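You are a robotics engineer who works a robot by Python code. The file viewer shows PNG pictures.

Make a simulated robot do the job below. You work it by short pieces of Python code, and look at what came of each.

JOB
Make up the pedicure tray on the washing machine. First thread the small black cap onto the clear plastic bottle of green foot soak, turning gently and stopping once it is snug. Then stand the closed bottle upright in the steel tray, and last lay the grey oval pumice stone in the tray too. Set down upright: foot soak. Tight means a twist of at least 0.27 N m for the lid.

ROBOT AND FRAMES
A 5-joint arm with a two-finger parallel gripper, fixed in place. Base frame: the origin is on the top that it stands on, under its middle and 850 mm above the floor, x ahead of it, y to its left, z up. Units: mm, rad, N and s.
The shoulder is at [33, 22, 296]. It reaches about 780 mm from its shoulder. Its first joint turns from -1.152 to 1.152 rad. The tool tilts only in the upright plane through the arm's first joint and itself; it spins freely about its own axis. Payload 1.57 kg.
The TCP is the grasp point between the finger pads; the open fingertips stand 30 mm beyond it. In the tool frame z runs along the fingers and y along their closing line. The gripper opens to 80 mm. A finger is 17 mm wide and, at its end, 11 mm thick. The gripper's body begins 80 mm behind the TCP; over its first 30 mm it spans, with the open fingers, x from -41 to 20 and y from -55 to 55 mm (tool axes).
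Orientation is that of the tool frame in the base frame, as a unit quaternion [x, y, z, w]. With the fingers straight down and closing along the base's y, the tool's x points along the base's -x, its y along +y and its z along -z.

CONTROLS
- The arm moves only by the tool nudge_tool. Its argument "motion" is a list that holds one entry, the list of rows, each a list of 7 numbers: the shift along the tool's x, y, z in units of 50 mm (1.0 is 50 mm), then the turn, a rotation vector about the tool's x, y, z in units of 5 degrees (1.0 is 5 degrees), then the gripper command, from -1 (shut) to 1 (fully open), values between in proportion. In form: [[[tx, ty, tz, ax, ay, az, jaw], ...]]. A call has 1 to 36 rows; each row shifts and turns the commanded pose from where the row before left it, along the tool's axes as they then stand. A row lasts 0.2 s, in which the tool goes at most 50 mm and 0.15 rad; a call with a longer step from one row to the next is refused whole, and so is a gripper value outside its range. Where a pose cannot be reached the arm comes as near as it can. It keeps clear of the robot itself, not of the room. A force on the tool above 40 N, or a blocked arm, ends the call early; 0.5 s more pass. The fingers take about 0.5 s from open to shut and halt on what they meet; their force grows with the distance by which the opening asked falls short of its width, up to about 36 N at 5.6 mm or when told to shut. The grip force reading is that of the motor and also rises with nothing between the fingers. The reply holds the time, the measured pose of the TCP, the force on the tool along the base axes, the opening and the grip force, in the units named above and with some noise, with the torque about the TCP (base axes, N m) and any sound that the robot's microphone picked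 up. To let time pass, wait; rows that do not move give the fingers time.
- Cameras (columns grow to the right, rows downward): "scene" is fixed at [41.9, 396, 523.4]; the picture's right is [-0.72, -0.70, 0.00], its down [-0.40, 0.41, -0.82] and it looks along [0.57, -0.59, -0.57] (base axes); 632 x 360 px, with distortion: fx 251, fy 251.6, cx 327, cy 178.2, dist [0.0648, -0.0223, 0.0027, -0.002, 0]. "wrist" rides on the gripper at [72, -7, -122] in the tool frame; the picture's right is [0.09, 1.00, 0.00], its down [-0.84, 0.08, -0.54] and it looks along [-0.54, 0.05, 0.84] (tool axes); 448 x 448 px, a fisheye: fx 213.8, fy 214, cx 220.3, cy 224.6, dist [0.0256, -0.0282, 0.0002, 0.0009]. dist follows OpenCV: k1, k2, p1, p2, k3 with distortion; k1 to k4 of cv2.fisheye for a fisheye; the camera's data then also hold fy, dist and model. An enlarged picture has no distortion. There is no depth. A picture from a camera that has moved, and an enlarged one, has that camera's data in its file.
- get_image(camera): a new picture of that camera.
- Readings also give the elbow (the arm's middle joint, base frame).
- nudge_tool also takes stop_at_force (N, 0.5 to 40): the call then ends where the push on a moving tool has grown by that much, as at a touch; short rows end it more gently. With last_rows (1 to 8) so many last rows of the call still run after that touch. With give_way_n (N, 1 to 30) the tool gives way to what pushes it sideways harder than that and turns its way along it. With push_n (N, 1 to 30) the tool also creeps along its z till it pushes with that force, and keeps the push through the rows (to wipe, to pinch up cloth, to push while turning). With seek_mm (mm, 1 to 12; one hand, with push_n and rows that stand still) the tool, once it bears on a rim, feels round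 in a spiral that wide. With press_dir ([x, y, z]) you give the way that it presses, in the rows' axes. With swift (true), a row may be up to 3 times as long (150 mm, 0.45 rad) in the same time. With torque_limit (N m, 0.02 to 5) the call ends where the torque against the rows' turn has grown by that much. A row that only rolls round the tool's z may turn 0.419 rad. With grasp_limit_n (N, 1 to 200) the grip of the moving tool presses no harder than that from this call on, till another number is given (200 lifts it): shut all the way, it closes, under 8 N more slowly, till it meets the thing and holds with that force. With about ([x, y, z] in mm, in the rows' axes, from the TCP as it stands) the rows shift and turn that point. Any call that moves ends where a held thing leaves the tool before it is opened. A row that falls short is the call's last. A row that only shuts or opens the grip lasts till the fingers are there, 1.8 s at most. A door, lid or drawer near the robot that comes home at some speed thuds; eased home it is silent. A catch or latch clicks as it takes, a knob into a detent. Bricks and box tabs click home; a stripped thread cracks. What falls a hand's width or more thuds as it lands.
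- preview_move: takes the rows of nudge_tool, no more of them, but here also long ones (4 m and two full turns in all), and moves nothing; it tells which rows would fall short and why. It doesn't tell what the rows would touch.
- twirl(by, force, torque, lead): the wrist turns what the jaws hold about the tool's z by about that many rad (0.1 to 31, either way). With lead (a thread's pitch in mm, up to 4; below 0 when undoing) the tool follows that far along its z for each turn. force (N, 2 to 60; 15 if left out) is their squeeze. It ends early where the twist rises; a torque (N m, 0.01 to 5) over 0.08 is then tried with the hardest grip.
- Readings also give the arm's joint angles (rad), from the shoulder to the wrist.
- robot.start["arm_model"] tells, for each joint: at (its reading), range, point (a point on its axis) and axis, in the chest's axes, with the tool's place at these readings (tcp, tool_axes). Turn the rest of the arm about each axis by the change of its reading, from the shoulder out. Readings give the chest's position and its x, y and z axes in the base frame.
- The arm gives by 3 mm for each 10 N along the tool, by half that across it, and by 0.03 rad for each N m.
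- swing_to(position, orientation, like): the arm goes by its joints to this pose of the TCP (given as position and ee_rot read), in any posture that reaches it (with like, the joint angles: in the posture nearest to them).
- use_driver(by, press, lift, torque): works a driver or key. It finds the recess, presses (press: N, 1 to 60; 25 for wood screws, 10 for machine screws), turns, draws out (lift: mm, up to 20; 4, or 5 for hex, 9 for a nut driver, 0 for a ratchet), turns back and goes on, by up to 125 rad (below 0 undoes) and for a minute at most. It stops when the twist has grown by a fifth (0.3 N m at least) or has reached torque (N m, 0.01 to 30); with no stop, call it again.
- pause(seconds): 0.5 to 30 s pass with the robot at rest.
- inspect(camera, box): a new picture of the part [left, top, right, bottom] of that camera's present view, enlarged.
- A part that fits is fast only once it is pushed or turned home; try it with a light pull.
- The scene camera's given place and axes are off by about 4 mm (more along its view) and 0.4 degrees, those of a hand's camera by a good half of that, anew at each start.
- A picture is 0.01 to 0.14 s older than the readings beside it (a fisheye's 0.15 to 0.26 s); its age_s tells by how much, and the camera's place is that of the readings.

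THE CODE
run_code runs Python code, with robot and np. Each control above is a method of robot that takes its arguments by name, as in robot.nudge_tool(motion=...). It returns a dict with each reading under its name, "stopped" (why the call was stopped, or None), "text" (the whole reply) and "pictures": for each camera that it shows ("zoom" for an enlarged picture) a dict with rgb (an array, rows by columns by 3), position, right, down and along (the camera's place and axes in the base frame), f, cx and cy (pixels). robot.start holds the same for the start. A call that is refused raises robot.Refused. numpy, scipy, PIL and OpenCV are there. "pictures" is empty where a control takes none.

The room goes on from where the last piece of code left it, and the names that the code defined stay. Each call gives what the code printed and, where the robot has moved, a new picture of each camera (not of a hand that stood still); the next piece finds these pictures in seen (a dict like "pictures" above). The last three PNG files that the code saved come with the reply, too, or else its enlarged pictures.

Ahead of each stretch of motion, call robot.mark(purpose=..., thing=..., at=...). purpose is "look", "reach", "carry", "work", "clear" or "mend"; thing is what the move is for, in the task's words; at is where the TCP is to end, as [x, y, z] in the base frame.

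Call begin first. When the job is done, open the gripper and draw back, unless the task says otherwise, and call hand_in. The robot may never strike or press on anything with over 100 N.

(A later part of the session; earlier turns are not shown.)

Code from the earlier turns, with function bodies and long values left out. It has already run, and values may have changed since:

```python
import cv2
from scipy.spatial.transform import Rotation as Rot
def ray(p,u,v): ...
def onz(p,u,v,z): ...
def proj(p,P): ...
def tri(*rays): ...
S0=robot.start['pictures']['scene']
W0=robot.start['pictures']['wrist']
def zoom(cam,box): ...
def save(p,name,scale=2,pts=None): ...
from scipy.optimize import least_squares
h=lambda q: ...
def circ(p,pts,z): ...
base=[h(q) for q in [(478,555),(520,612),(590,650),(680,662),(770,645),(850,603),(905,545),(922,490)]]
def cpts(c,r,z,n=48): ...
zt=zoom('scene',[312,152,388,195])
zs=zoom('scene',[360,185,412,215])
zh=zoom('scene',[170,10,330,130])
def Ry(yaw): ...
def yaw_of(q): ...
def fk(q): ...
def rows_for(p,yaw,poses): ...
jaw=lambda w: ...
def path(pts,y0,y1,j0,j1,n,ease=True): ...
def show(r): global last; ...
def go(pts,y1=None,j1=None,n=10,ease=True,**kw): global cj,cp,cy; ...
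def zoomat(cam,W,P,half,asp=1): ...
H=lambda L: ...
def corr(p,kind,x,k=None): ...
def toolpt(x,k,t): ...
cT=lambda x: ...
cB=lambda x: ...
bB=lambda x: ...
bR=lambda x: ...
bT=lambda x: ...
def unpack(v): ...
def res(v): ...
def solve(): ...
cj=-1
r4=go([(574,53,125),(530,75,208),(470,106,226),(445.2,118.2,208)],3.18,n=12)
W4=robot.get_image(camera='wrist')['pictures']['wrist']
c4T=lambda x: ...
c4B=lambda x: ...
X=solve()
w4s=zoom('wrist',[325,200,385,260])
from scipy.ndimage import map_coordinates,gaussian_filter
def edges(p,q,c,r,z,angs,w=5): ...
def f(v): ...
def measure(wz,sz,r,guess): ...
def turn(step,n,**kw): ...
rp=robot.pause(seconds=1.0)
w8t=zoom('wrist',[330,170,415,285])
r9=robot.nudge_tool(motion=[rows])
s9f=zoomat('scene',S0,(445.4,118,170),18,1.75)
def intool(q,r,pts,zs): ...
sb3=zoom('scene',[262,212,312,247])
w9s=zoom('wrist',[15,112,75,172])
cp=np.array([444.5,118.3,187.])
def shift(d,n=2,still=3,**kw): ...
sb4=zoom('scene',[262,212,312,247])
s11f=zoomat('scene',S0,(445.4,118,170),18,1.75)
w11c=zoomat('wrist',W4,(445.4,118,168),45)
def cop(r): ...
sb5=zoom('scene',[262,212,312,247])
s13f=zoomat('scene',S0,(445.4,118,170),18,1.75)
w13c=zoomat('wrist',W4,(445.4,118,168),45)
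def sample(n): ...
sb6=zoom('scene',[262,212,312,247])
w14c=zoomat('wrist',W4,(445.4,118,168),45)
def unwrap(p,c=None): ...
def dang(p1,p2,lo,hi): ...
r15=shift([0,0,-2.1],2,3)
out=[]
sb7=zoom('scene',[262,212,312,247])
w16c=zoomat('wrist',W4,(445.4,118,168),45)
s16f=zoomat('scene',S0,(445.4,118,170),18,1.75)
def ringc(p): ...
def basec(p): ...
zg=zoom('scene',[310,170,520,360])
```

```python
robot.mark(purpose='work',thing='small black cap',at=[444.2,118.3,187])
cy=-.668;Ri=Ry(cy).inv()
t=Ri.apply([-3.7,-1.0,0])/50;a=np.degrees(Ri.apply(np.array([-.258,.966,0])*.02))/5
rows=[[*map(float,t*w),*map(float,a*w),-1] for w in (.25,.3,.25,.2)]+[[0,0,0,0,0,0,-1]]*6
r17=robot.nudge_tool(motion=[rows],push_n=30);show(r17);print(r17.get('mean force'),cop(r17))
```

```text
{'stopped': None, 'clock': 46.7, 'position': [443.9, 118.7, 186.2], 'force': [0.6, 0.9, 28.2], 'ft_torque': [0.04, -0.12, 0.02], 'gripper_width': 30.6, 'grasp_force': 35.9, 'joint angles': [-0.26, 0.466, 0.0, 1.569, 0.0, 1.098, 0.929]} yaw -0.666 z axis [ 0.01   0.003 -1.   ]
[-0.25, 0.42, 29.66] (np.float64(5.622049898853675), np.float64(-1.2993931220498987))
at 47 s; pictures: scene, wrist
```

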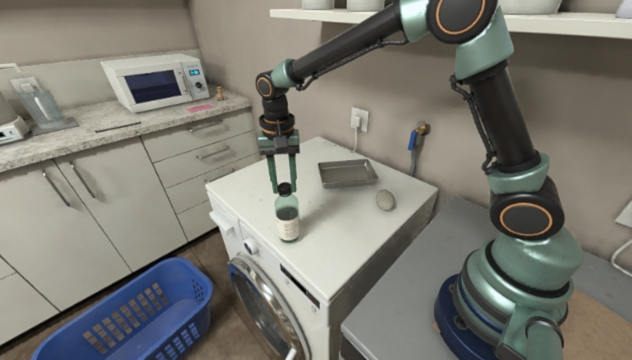

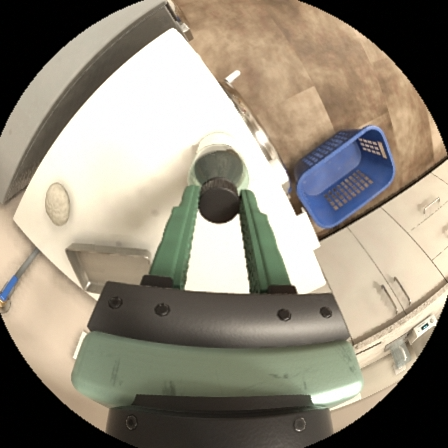

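```python
def snug(dzs,step,**kw):
    global cy
    rows=[];y=cy
    for dz in dzs:
        t=Ry(y).inv().apply([-.24*dz,-.065*dz,-dz])/50;rows.append([*map(float,t),0,0,float(np.degrees(step)/5),-1]);y-=step
    r=robot.nudge_tool(motion=[rows],**kw);show(r);cy=yaw_of(r['ee_rot']);print(cop(r));return r
sb8=zoom('scene',[262,212,312,247]);w17c=zoomat('wrist',W4,(445.4,118,168),45)
r18=snug([.5]*4+[.2]*8+[0]*2,.03,torque_limit=.28,stop_at_force=9.3)
sb9=zoom('scene',[262,212,312,247]);print(dang(sb8,sb9,650,1100))
w18c=zoomat('wrist',W4,(445.4,118,168),45);save(w18c,'b.png');save(sb9,'a.png')
```

```text
{'stopped': 'stopped in row 7: the torque grew by the amount asked; the commanded pose is now the measured one', 'clock': 49.3, 'position': [444.1, 119.1, 186.4], 'force': [-0.1, 0.0, 2.9], 'ft_torque': [-0.03, -0.02, -0.01], 'gripper_width': 30.6, 'grasp_force': 36.4, 'joint angles': [-0.262, 0.463, 0.0, 1.571, 0.0, 1.093, 1.079]} yaw -0.816 z axis [ 0.015  0.004 -1.   ]
(np.float64(13.344827586206899), np.float64(-10.344827586206897))
(np.float64(-0.17278759594743864), 0.9610056281089783, -1)
at 49 s; pictures: scene, wrist, b.png, a.png
```

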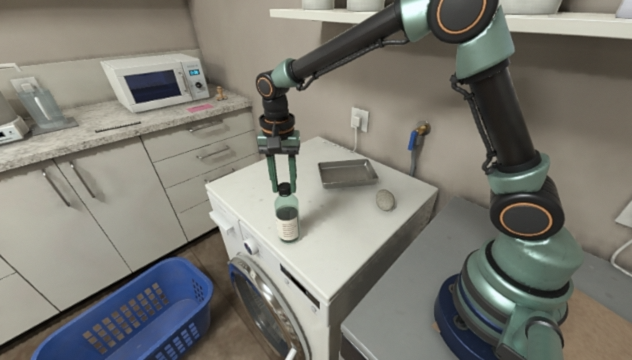

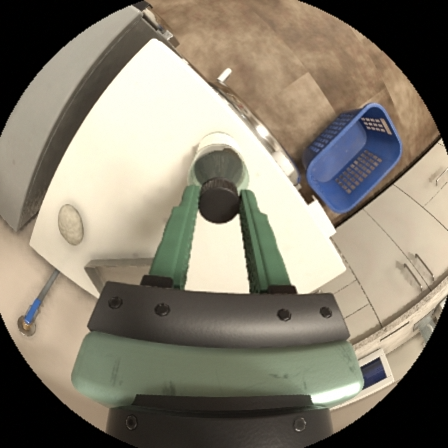

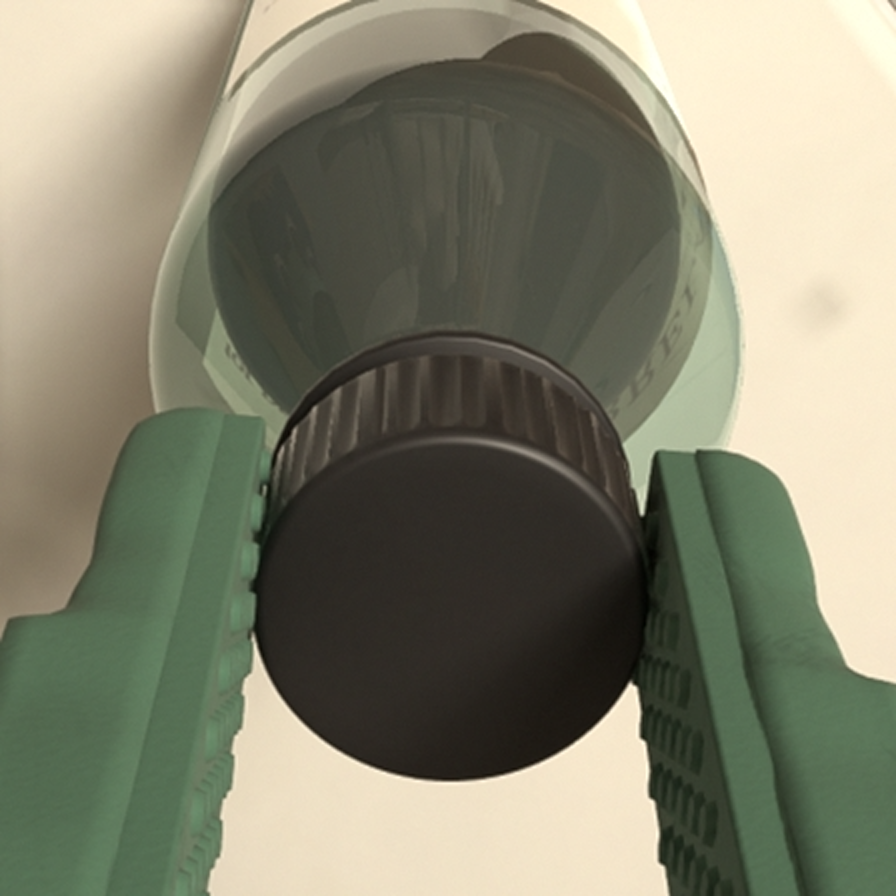

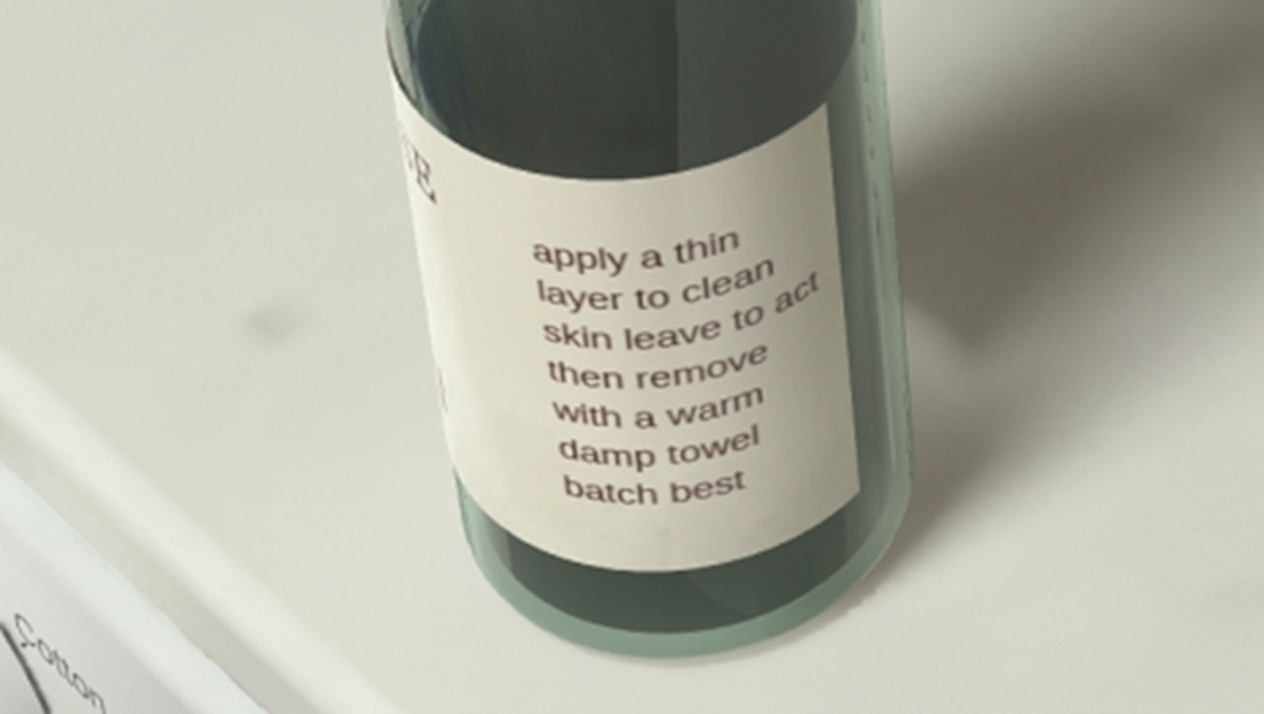

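```python
def prep(p):
    g=cv2.resize(p['rgb'].mean(2).astype(np.float32),None,fx=4,fy=4,interpolation=cv2.INTER_CUBIC);g=gaussian_filter(g,2);return g/gaussian_filter(g,12)
def trk(a,b,box,m=70):
    x0,y0,x1,y1=[2*v for v in box]
    r=cv2.matchTemplate(b[y0-m:y1+m,x0-m:x1+m],a[y0:y1,x0:x1],cv2.TM_CCOEFF_NORMED);_,v,_,l=cv2.minMaxLoc(r);return (l[0]-m)/2,(l[1]-m)/2,round(v,2)
ref=prep(w16c)
def rel(p):
    b=prep(p);L=trk(ref,b,(196,335,236,385));Rr=trk(ref,b,(628,335,690,400));C=trk(ref,b,(380,365,540,420),16)
    return L,Rr,C,round(((L[1]-Rr[1]))/445,4)
for n,p in (('11',w11c),('13',w13c),('14',w14c),('16',w16c),('17',w17c),('18',w18c)):print(n,rel(p))
print(basec(sb8),basec(sb9))
```

```text
11 ((-9.5, -31.5, 0.59), (3.5, -6.5, 0.79), (1.5, -1.5, 0.91), -0.0562)
13 ((0.0, -4.0, 0.95), (-1.0, 6.0, 0.94), (1.0, -1.0, 0.96), -0.0225)
14 ((-1.5, -5.0, 0.97), (-2.5, 6.5, 0.96), (1.0, -0.5, 0.96), -0.0258)
16 ((0.0, 0.0, 1.0), (0.0, 0.0, 1.0), (0.0, 0.0, 1.0), 0.0)
17 ((1.5, 1.0, 0.97), (1.5, 1.5, 0.99), (0.0, 0.0, 0.99), -0.0011)
18 ((0.0, 0.5, 0.91), (0.0, 0.5, 0.98), (0.0, 0.0, 0.98), 0.0)
[445.616 117.404] [446.235 117.867]
at 49 s; pictures: none, as the robot has not moved
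```

```python
Ri=Ry(cy).inv()
t=Ri.apply([-3.6,-.9,0])/50;a=np.degrees(Ri.apply(np.array([-.258,.966,0])*.021))/5
rows=[[*map(float,t*w),*map(float,a*w),-1] for w in (.25,.3,.25,.2)]+[[0,0,0,0,0,0,-1]]*6
r19=robot.nudge_tool(motion=[rows],push_n=30);show(r19);print(r19.get('mean force'),cop(r19))
if not r19['stopped'] and np.hypot(*cop(r19))<12:
    r20=snug([.6]*4+[.25]*7+[0]*3,.03,torque_limit=.31,stop_at_force=9.3)
    w20c=zoomat('wrist',W4,(445.4,118,168),45);print(rel(w20c));save(w20c,'b.png')
```

```text
{'stopped': None, 'clock': 51.5, 'position': [444.3, 119.2, 186.2], 'force': [0.6, 1.2, 29.9], 'ft_torque': [-0.07, -0.1, 0.01], 'gripper_width': 30.6, 'grasp_force': 35.4, 'joint angles': [-0.262, 0.466, 0.0, 1.569, 0.0, 1.094, 1.079]} yaw -0.816 z axis [ 0.015  0.004 -1.   ]
[0.95, 0.69, 30.04] (np.float64(-2.5848868175765647), np.float64(-6.625499334221039))
{'stopped': 'stopped in row 12: the torque grew by the amount asked; the commanded pose is now the measured one', 'clock': 56.4, 'position': [443.7, 118.7, 186.3], 'force': [0.7, 0.2, 1.5], 'ft_torque': [0.0, -0.02, 0.04], 'gripper_width': 30.6, 'grasp_force': 36.3, 'joint angles': [-0.262, 0.463, 0.0, 1.573, 0.0, 1.094, 1.381]} yaw -1.12 z axis [ 0.012  0.004 -1.   ]
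(np.float64(-73.93333333333334), np.float64(-24.933333333333334))
((1.0, 6.0, 0.95), (0.5, 4.5, 0.97), (0.0, 0.0, 0.9), 0.0034)
at 56 s; pictures: scene, wrist, b.png
```

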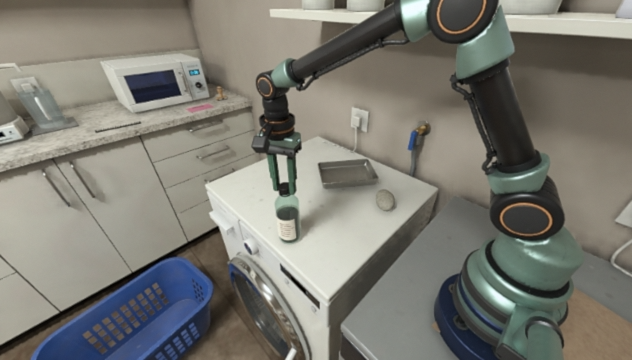

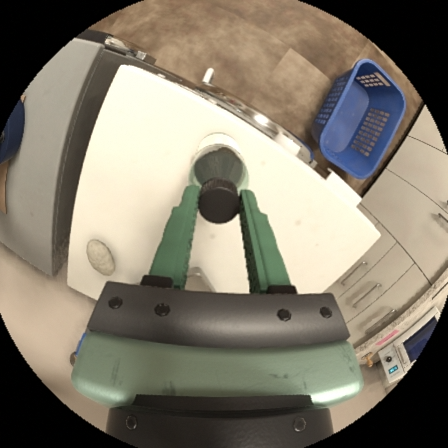

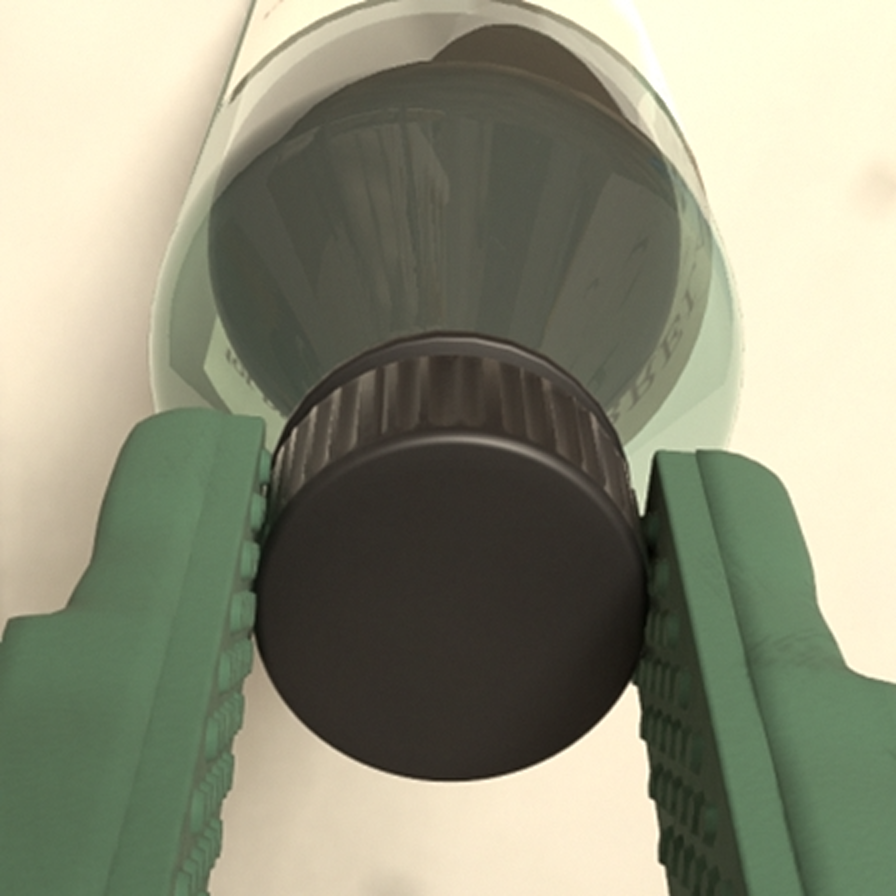

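```python
zsh=zoom('scene',[260,0,440,60]);save(zsh,'a.png')
qt=corr(zt,'s',X);qt8,_=measure(w8t,zt,rp,None)
# outer rim edge points, by side
Es={'far':[(200,165),(500,141),(850,113)],'right':[(960,155),(1030,280),(1100,403)],'near':[(300,522),(650,485),(1020,451)],'left':[(97,225),(128,360),(158,485)]}
Ew={'far':[(752,110),(690,325),(620,560)],'right':[(540,620),(380,657),(220,694)],'near':[(161,660),(163,460),(166,270)],'left':[(240,185),(460,118),(690,48)]}
def f(v):
    cx,cy_,th,L,Wd,z=v;u=np.array([np.cos(th),np.sin(th)]);w=np.array([np.sin(th),-np.cos(th)]);o=[]
    for q,E in ((qt,Es),(qt8,Ew)):
        for k,pts in E.items():
            for p in pts:
                P=onz(q,*h(p),z)[:2]-[cx,cy_]
                o.append({'far':P@w-Wd/2,'near':P@w+Wd/2,'left':P@u-L/2,'right':P@u+L/2}[k])
    return o
s=least_squares(f,[520,-200,.92,200,140,30]);TR=s.x;print('tray',TR,np.abs(s.fun).max())
qs_=corr(zs,'s',X);q4,_=measure(w4s,zs,r4,None);q9,_=measure(w9s,zs,r9,None)
print('pole',tri(ray(qs_,*h((605,257))),ray(q4,*h((418,480))),ray(q9,*h((478,548)))))
O=[(qs_,[(585,98),(680,130),(790,222),(838,340),(825,470),(760,583),(650,624),(530,583),(440,500),(395,330),(425,190),(500,118)]),
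(q4,[(126,500),(160,420),(260,343),(400,298),(530,283),(620,318),(656,360),(620,440),(520,528),(400,570),(290,587),(170,567)]),
(q9,[(495,353),(580,380),(650,460),(679,555),(650,640),(570,691),(480,677),(415,620),(358,505),(385,412),(430,371)])]
def f(v):
    c=v[:3];M=np.diag(1/v[3:6])@Rot.from_euler('z',-v[6]).as_matrix();o=[]
    for q,pts in O:
        for p in pts:
            oo,d=ray(q,*h(p));a=M@(oo-c);b=M@d;b/=np.linalg.norm(b);o.append((np.linalg.norm(np.cross(a,b))-1)*25)
    return o+[(v[2]-v[5])*.3]
s=least_squares(f,[338,-180,14,45,28,14,-1.1]);ST=s.x;print('stone',ST,np.abs(s.fun).max())
S=corr(S0,'s',X);Wc=corr(W0,'w',X,0)
print('socket',tri(ray(S,360,119),ray(Wc,9,249)))
```

```text
tray [ 523.326 -211.391    0.928  202.257  141.356   27.11 ] 1.2886620954944732
pole (array([ 340.465, -176.196,   31.288]), [np.float64(1.8870931334613363), np.float64(2.8686284389718786), np.float64(3.952095289627914)])
stone [ 338.61  -180.673   13.668   47.306   29.527   19.469   -0.957] 2.895335890016332
socket (array([ 623.422, -401.281,  138.13 ]), [np.float64(2.703309902436404), np.float64(2.703309902436312)])
at 56 s; pictures: a.png
```

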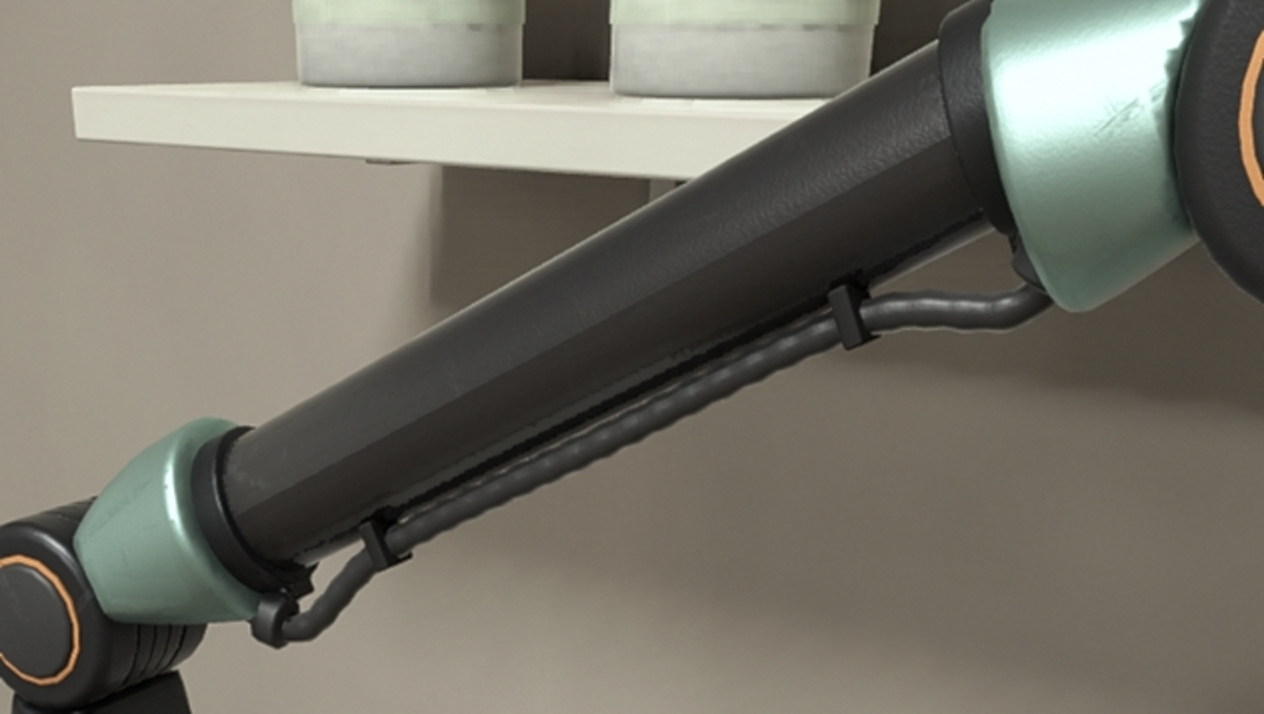

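```python
q=corr(zsh,'s',X)
def onp(q,uv,ax,val):
    o,d=ray(q,*uv);return o+d*(val-o[ax])/d[ax]
for wy in (-395,-410):
    b=onp(q,h((650,185)),1,wy);sh=onp(q,h((432,200)),1,wy)
    print('bracket wall',b,'bracket front',onp(q,h((368,162)),0,b[0]),'shadow',sh,'corner',onp(q,h((75,137)),0,sh[0]),onp(q,h((72,87)),0,sh[0]))
for y in (-150,-180,-210,-240):
    print(y,onp(q,h((75,137)),1,y),onp(q,h((72,87)),1,y),onp(q,h((680,180)),1,y),onp(S,(625,39),1,y))
qh=corr(zh,'s',X);print(onp(qh,h((1243,90)),1,-405),onp(qh,h((1245,101)),1,-405))
zw=zoom('scene',[235,50,325,130]);q=corr(zw,'s',X)
J=np.array([443.7-2.5,118.7-.8,186.3+215]);rad=np.array([.966,.259,0]);tan=np.array([-.259,.966,0])
pts=[J+a*np.array([0,0,1.]) for a in range(-60,61,10)]+[J+a*tan for a in range(-60,61,10)]+[J+40*tan+30*(np.cos(t)*rad+np.sin(t)*np.array([0,0,1.])) for t in np.linspace(0,6.28,40)]
save(zw,'a.png',2,proj(q,np.array(pts)))
zs2=zoom('wrist',[75,230,130,285]);save(zs2,'b.png')
```

```text
bracket wall [ 682.304 -395.     461.163] bracket front [ 682.304 -208.09   477.416] shadow [ 832.118 -395.     447.369] corner [ 832.118 -168.104  482.562] [ 832.118 -169.275  501.383]
bracket wall [ 694.504 -410.     459.96 ] bracket front [ 694.504 -219.536  476.522] shadow [ 847.168 -410.     445.903] corner [ 847.168 -178.789  481.766] [ 847.168 -179.982  500.945]
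-150 [ 806.618 -150.     483.911] [ 805.026 -150.     502.171] [ 470.431 -150.     482.804] [  27.288 -150.     482.411]
-180 [ 848.873 -180.     481.676] [ 847.193 -180.     500.944] [ 494.138 -180.     480.508] [  26.557 -180.     480.093]
-210 [ 891.129 -210.     479.441] [ 889.361 -210.     499.716] [ 517.845 -210.     478.212] [  25.825 -210.     477.776]
-240 [ 933.384 -240.     477.207] [ 931.528 -240.     498.489] [ 541.552 -240.     475.916] [  25.093 -240.     475.458]
[ 689.184 -405.     456.237] [ 687.271 -405.     450.853]
at 56 s; pictures: a.png, b.png
```

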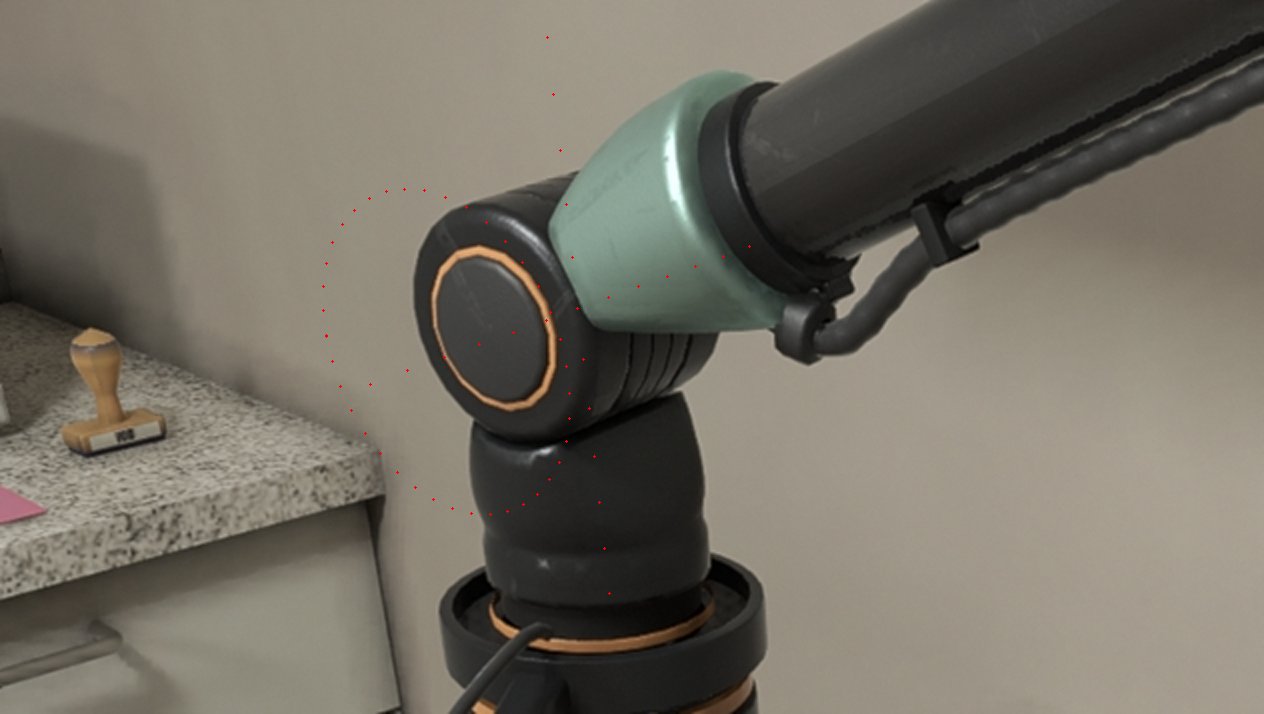

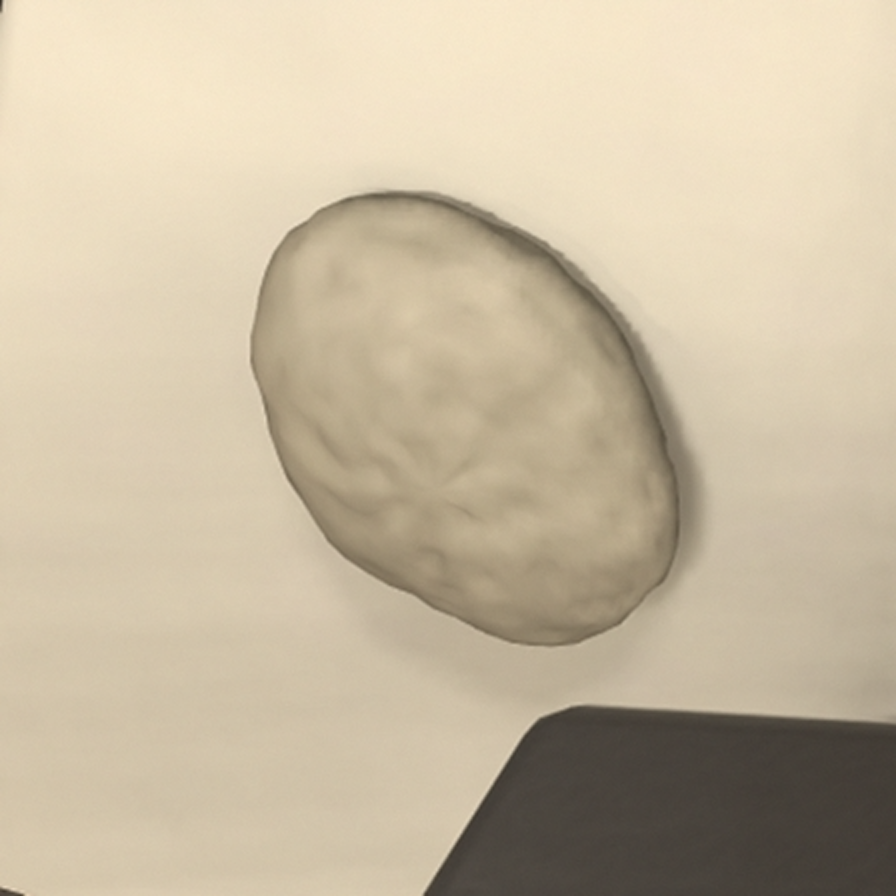

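```python
tc=TR[:2];u=np.array([np.cos(TR[2]),np.sin(TR[2])]);w=np.array([u[1],-u[0]])
uw=lambda P:np.array([(P[:2]-tc)@u,(P[:2]-tc)@w])
print('outer bottom',[uw(onz(qt,*h(p),0)) for p in [(300,612),(650,580),(1000,546)]])
print('floor edge',[uw(onz(qt,*h(p),3)) for p in [(400,275),(700,250)]],[uw(onz(qt8,*h(p),3)) for p in [(560,280),(350,590)]])
for z in (25,28,31):print(z,{k:np.round(uw(onz(qt,*h(v[1]),z)),1) for k,v in Es.items()})
q20,_=measure(zs2,zs,r20,None)
O.append((q20,[(400,191),(500,223),(590,287),(655,410),(679,510),(660,582),(552,646),(470,627),(345,555),(285,470),(251,355),(290,232)]))
s=least_squares(f,ST);ST=s.x;print('stone',ST,np.abs(s.fun).max())
def clear(b,c,ang):
    A=np.array([[np.cos(ang),-np.sin(ang)],[np.sin(ang),np.cos(ang)]]);t=np.linspace(0,6.283,60)
    C=tc+c[0]*u+c[1]*w;B=tc+b[0]*u+b[1]*w
    st=C+np.stack([48*np.cos(t),30*np.sin(t)],1)@A.T
    fi=C+np.array([[x,y] for x in(-9,9) for y in(-49,49)])@A.T
    bo=C+np.array([[x,y] for x in np.linspace(-20,41,12) for y in np.linspace(-55,55,20)]+[[x,y] for x in np.linspace(-105,-50,6) for y in(-25,-5,15)])@A.T
    wall=lambda P,a,b_:min((a-np.abs((P-tc)@u)).min(),(b_-np.abs((P-tc)@w)).min())
    d=lambda P:np.linalg.norm(P-B,axis=1).min()-30
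    return wall(st,94,64),wall(fi,94,64),d(st),d(fi),d(bo)
for ang in np.arange(-.96,1.0,.24):
    best=max(((min(clear((50,-14),(a,b),ang)),a,b) for a in range(-56,-28,2) for b in range(-10,20,2)))
    print(round(ang,2),best,np.round(clear((50,-14),best[1:],ang)))
print(tc+50*u-14*w)
```

```text
outer bottom [array([ 73.27 , -66.479]), array([ -1.187, -66.808]), array([-77.516, -66.451])]
floor edge [array([29.33 , 53.653]), array([-42.134,  53.609])] [array([19.566, 56.094]), array([-93.818,   7.501])]
25 {'far': array([ 2.3, 73.4]), 'right': array([-101.5,   -3.6]), 'near': array([  0.4, -67.3]), 'left': array([100.6,  -4.7])}
28 {'far': array([ 3.5, 68.5]), 'right': array([-99.7,  -8.1]), 'near': array([  1.6, -71.4]), 'left': array([101.1,  -9.2])}
31 {'far': array([ 4.6, 63.6]), 'right': array([-97.9, -12.6]), 'near': array([  2.8, -75.5]), 'left': array([101.7, -13.7])}
stone [ 338.418 -180.437   13.9     47.357   29.419   19.795   -0.963] 2.877107515963828
-0.96 (np.float64(6.6360682789427585), -38, 10) [ 7.  7. 26. 19.  7.]
-0.72 (np.float64(4.452801617431362), -40, -10) [ 6.  4. 30. 10.  4.]
-0.48 (np.float64(5.731528172601571), -38, 10) [ 6.  6. 31. 12.  6.]
-0.24 (np.float64(6.246175963105799), -38, 12) [ 6.  7. 32. 12.  6.]
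0.0 (np.float64(5.5853266376527415), -42, 16) [ 6.  7. 35. 18.  7.]
0.24 (np.float64(4.1972179945269374), -48, 16) [ 4.  4. 37. 30.  4.]
0.48 (np.float64(7.540008366917988), -40, -8) [ 9.  8. 17. 40.  8.]
0.72 (np.float64(10.646027002779235), -36, -2) [11. 12. 11. 45. 11.]
0.96 (np.float64(10.041619096871358), -36, 4) [10. 11. 11. 55. 16.]
[ 542.101 -162.981]
at 56 s; pictures: none, as the robot has not moved
```

```python
from scipy.spatial.transform import Slerp
def go2(pts,R1,j1,n,ease=True,**kw):
    global cp,cR,cj
    ps=path([cp,*pts],0,1,cj,j1,n,ease);sl=Slerp([0,1],Rot.concatenate([cR,R1]));rows=[];p=cp;R=cR
    for q,a,j in ps:
        Rn=sl(min(a,1));rows.append([*map(float,R.inv().apply(q-p)/50),*map(float,np.degrees((R.inv()*Rn).as_rotvec())/5),float(j)]);p=q;R=Rn
    r=robot.nudge_tool(motion=[rows],**kw);show(r);cp=np.array(pts[-1],float);cR=R1;cj=j1
    if r['stopped']:cp=np.array(r['position'])
    return r
cp=np.array(r20['position']);cR=Rot.from_quat(r20['ee_rot']);cj=-1
B=np.array([542.1,-163.])
robot.mark(purpose='carry',thing='bottle of foot soak',at=[542,-163,189])
Rb=Rot.from_rotvec(-.010*np.array([.288,.958,0]))*Ry(-1.12)
r21=go2([(449,104,218),(480,18,229),(535,-143,227),(542.1,-163,203)],Rb,-1,15)
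st1=zoom('scene',[300,105,400,195]);save(st1,'a.png')
wt1=zoom('wrist',[140,85,300,245]);save(wt1,'b.png')
```

```text
{'stopped': None, 'clock': 59.7, 'position': [542.2, -163.3, 202.3], 'force': [0.3, -0.2, -2.2], 'ft_torque': [0.03, 0.01, 0.0], 'gripper_width': 30.6, 'grasp_force': 35.7, 'joint angles': [0.293, 0.937, 0.0, 0.75, 0.0, 1.447, 0.826]} yaw -1.12 z axis [ 0.008 -0.003 -1.   ]
at 60 s; pictures: scene, wrist, a.png, b.png
```

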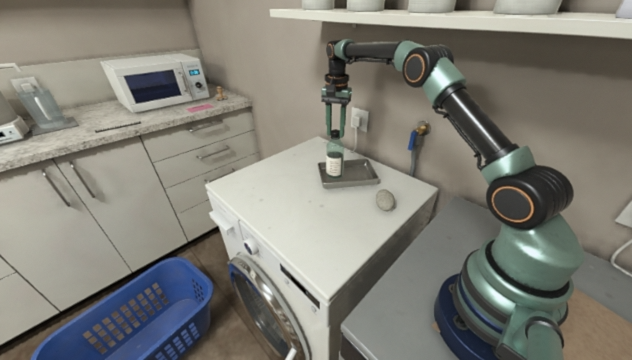

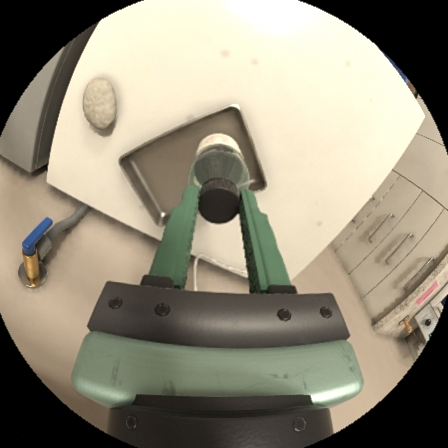

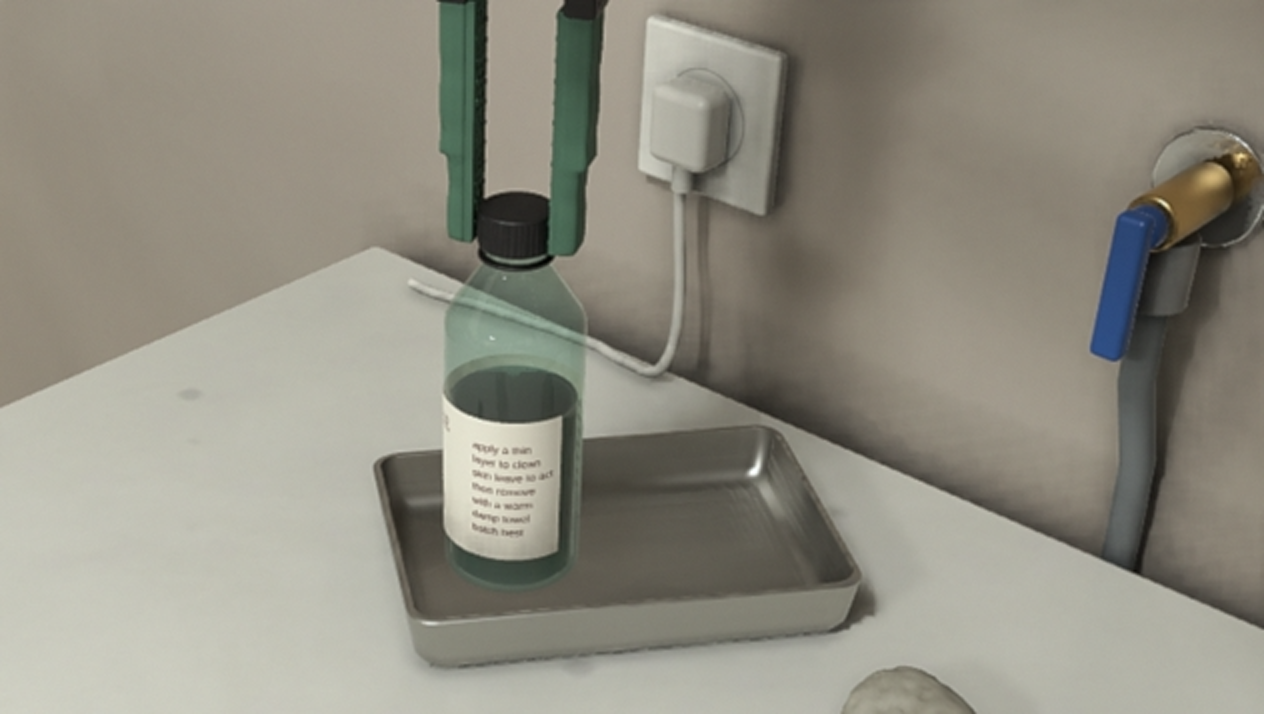

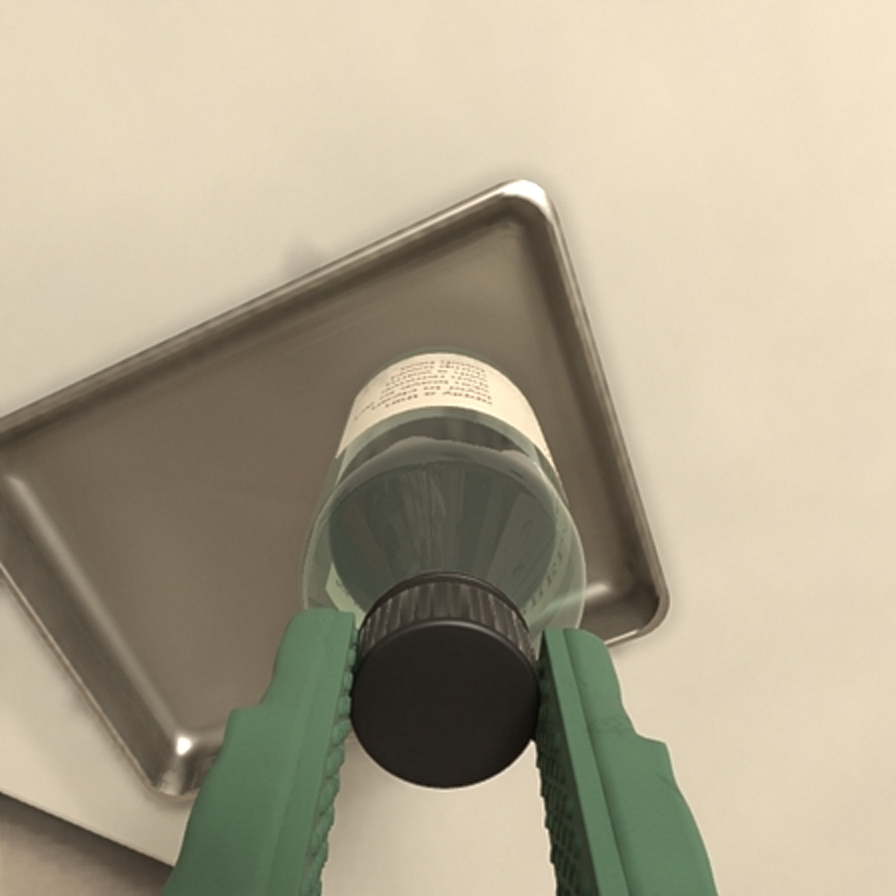

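```python
ps=[(cp+[0,0,-d],-1.12,-1) for d in (4,7.5,9.5,11,12.2,13.4,14.6,15.8,17,18.2,19.4)]
r22=robot.nudge_tool(motion=[rows_for(cp,-1.12,ps)],stop_at_force=3.5);show(r22)
cp=np.array(r22['position'])
st2=zoom('scene',[300,105,400,195]);save(st2,'a.png')
```

```text
{'stopped': "stopped in row 7: the force on the tool changed by as much as was asked; the commanded pose now lies on the row's line, as far along as the tool got", 'clock': 61.7, 'position': [542.9, -163.4, 191.7], 'force': [0.2, 0.3, -2.1], 'ft_torque': [-0.02, 0.0, -0.02], 'gripper_width': 30.6, 'grasp_force': 35.4, 'joint angles': [0.291, 0.944, 0.0, 0.777, 0.0, 1.412, 0.827]} yaw -1.12 z axis [ 0.008 -0.003 -1.   ]
at 62 s; pictures: scene, wrist, a.png
```

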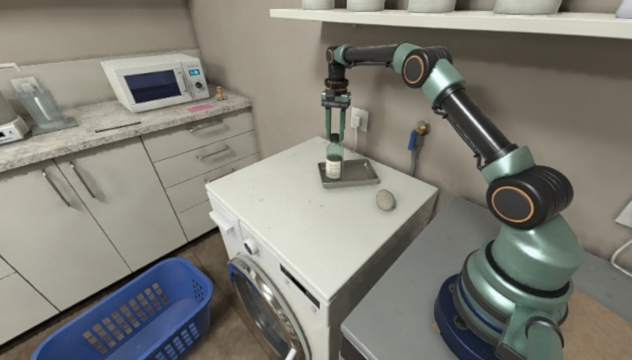

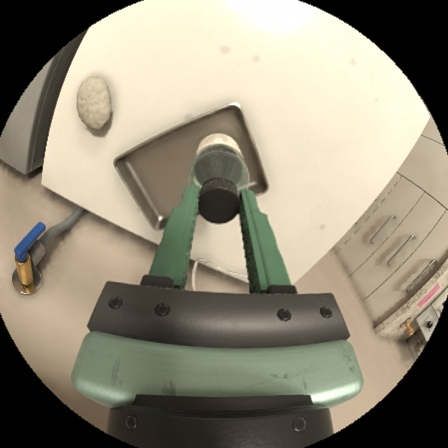

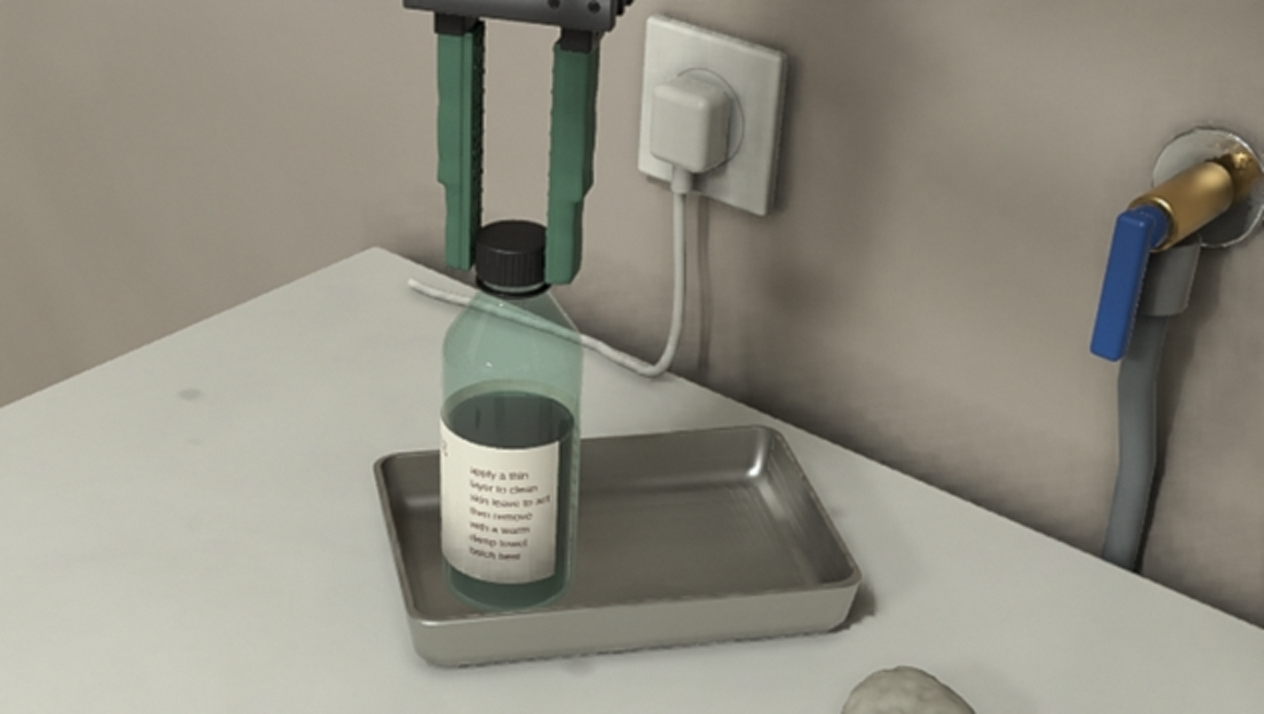

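```python
cy=-1.12
r23=shift([0,0,-1.4],1,2);cp=cp+[0,0,-1.4]
if r23['force'][2]>-.9:
    robot.mark(purpose='clear',thing='bottle of foot soak',at=[535,-163,218])
    r=robot.nudge_tool(motion=[[[0,0,0,0,0,0,jaw(56)]]]);cj=jaw(56);show(r)
    if r['gripper_width']>45:
        robot.mark(purpose='reach',thing='grey oval pumice stone',at=[338.5,-180.4,35])
        r24=go2([(538,-163,215),(490,-166,216),(385,-176,165),(338.5,-180.4,95)],Ry(-.963),1,13)
        W24=robot.get_image(camera='wrist')['pictures']['wrist']
        ws1=zoomat('wrist',W24,(338.5,-180.4,15),65);save(ws1,'b.png')
st3=zoom('scene',[305,120,425,220]);save(st3,'a.png')
```

```text
{'stopped': None, 'clock': 62.4, 'position': [543.0, -163.6, 191.6], 'force': [-1.0, -0.6, 3.1], 'ft_torque': [0.02, 0.03, 0.03], 'gripper_width': 30.6, 'grasp_force': 35.9, 'joint angles': [0.293, 0.944, 0.0, 0.778, 0.0, 1.41, 0.827]} yaw -1.12 z axis [ 0.01  -0.004 -1.   ]
[-0.28, -0.18, 2.19]
{'stopped': None, 'clock': 63.4, 'position': [542.9, -163.5, 191.7], 'force': [0.2, -0.4, -0.6], 'ft_torque': [0.01, -0.01, -0.03], 'gripper_width': 55.6, 'grasp_force': 0.1, 'joint angles': [0.293, 0.944, 0.0, 0.777, 0.0, 1.412, 0.827]} yaw -1.117 z axis [ 0.007  0.    -1.   ]
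{'stopped': None, 'clock': 66.4, 'position': [337.8, -179.7, 93.9], 'force': [0.5, 0.3, 0.2], 'ft_torque': [-0.01, 0.02, -0.01], 'gripper_width': 77.6, 'grasp_force': 0.2, 'joint angles': [0.487, 0.417, 0.0, 2.009, 0.0, 0.716, 0.478]} yaw -0.965 z axis [ 0.001 -0.003 -1.   ]
at 66 s; pictures: scene, wrist, b.png, a.png
```

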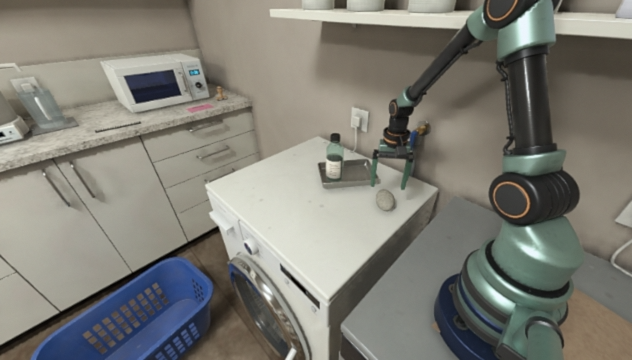

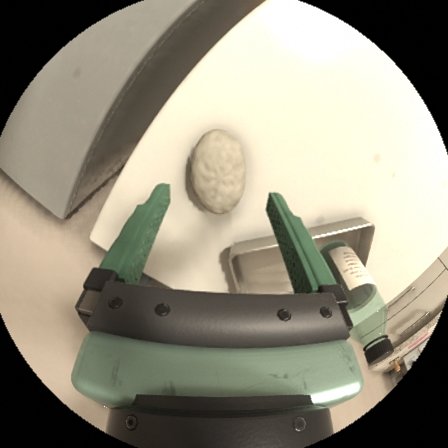

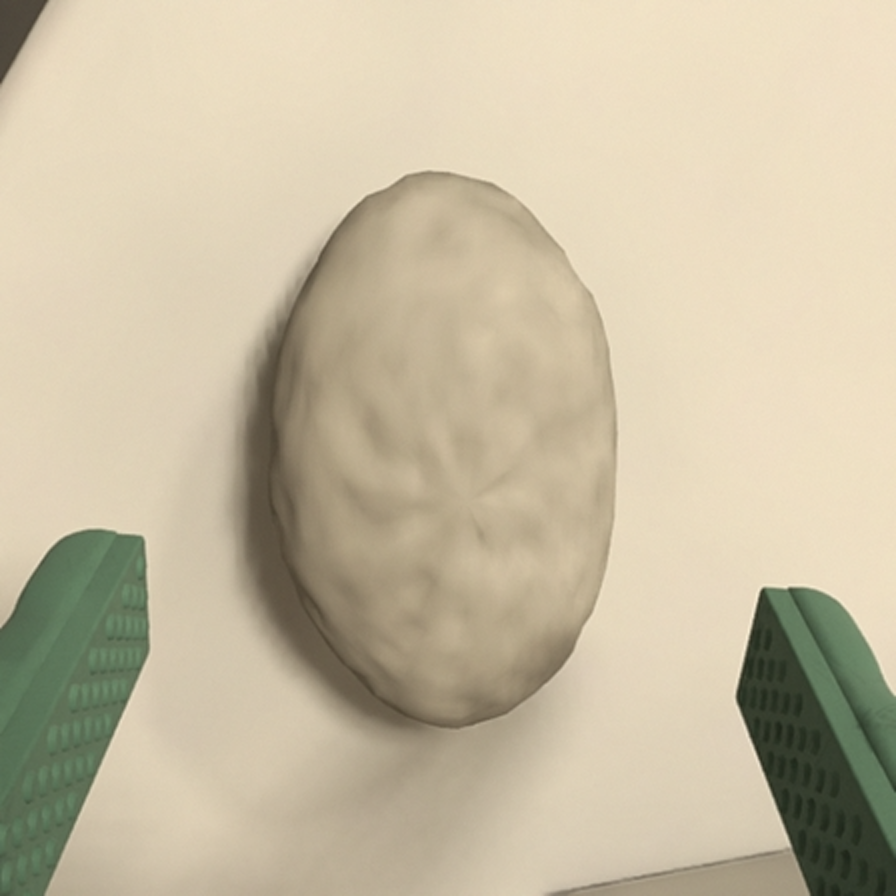

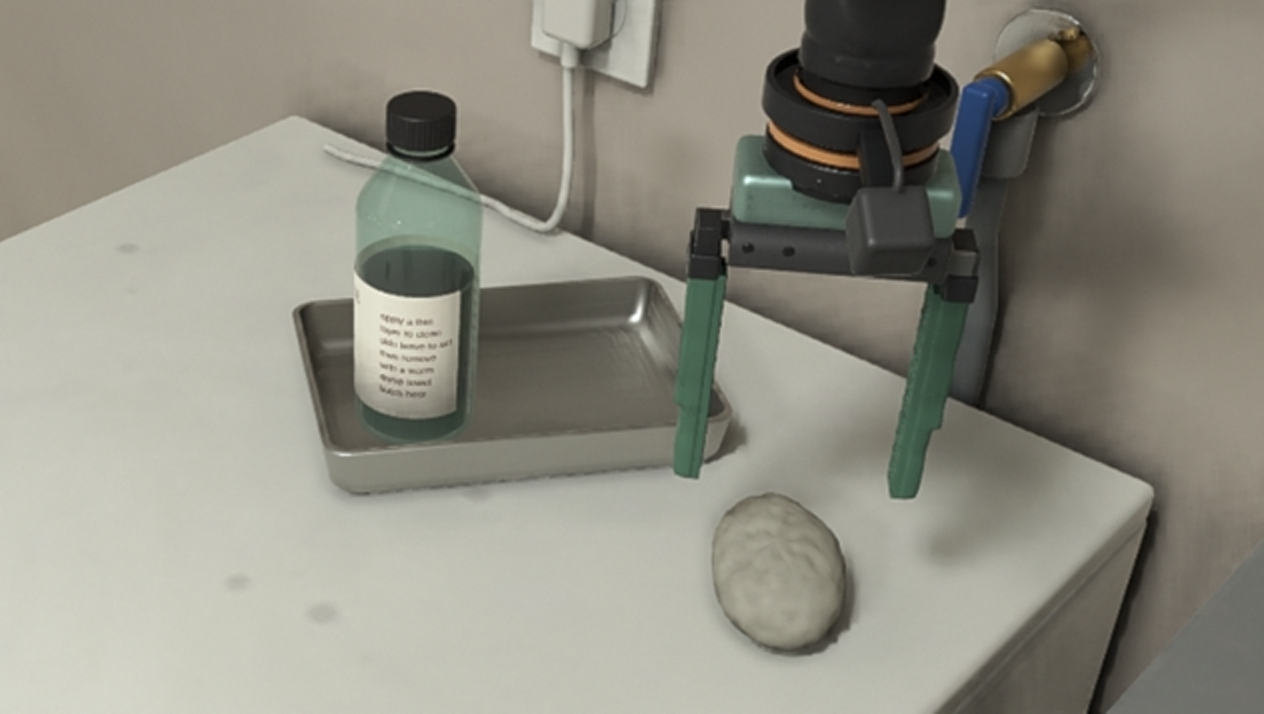

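```python
q24,_=measure(ws1,zs,r24,None)
o24=[(435,171),(495,185),(560,248),(600,315),(617,430),(608,560),(575,650),(520,705),(455,727),(385,700),(325,635),(285,555),(270,460),(283,340),(325,245),(370,195)]
Oall=list(O);O=[Oall[0],Oall[3],(q24,o24),(q24,o24)]
s=least_squares(f,ST);print('stone',s.x,np.abs(s.fun).max())
print('pole',tri(ray(qs_,*h((605,257))),ray(q24,*h((468,500)))))
P=np.array([onz(q24,*h(p),16)[:2] for p in o24],np.float32);print(cv2.fitEllipse(P))
```

```text
stone [ 336.889 -179.135   14.303   45.633   28.298   23.126   -0.853] 2.6468554110393
pole (array([ 337.219, -174.407,   33.367]), [np.float64(0.1744725718593529), np.float64(0.17447257185942558)])
((336.76446533203125, -178.99073791503906), (56.435482025146484, 91.57564544677734), 42.0792236328125)
at 66 s; pictures: none, as the robot has not moved
```

```python
cp=np.array([338.0,-179.9,94.2])
r=go2([(336.8,-179,35.8)],Ry(-.845),1,5)
r25=robot.nudge_tool(motion=[[[0,0,0,0,0,0,-1]]],grasp_limit_n=15);cj=-1;show(r25)
q3=corr(st3,'s',X)
print('tap at wall',onp(q3,h((1050,60)),1,-408)); xt=onp(q3,h((1050,60)),1,-408)[0]
print('tap handle',onp(q3,h((975,88)),0,xt),onp(q3,h((957,215)),0,xt))
st4=zoom('scene',[305,120,425,220]);save(st4,'a.png')
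```

```text
{'stopped': None, 'clock': 67.8, 'position': [335.6, -179.2, 36.5], 'force': [0.6, 0.5, 0.5], 'ft_torque': [0.0, 0.01, 0.0], 'gripper_width': 77.6, 'grasp_force': 0.1, 'joint angles': [0.489, 0.593, 0.0, 1.997, 0.0, 0.557, 0.36]} yaw -0.849 z axis [-0.005  0.002 -1.   ]
{'stopped': None, 'clock': 69.6, 'position': [336.6, -178.9, 37.3], 'force': [-0.4, 1.2, -0.1], 'ft_torque': [0.01, 0.05, -0.02], 'gripper_width': 55.8, 'grasp_force': 12.2, 'joint angles': [0.489, 0.59, 0.0, 1.998, 0.0, 0.559, 0.358]} yaw -0.849 z axis [-0.004  0.002 -1.   ]
tap at wall [ 360.993 -408.     178.015]
tap handle [ 360.993 -331.967  188.264] [ 360.993 -341.785  120.604]
at 70 s; pictures: scene, wrist, a.png
```

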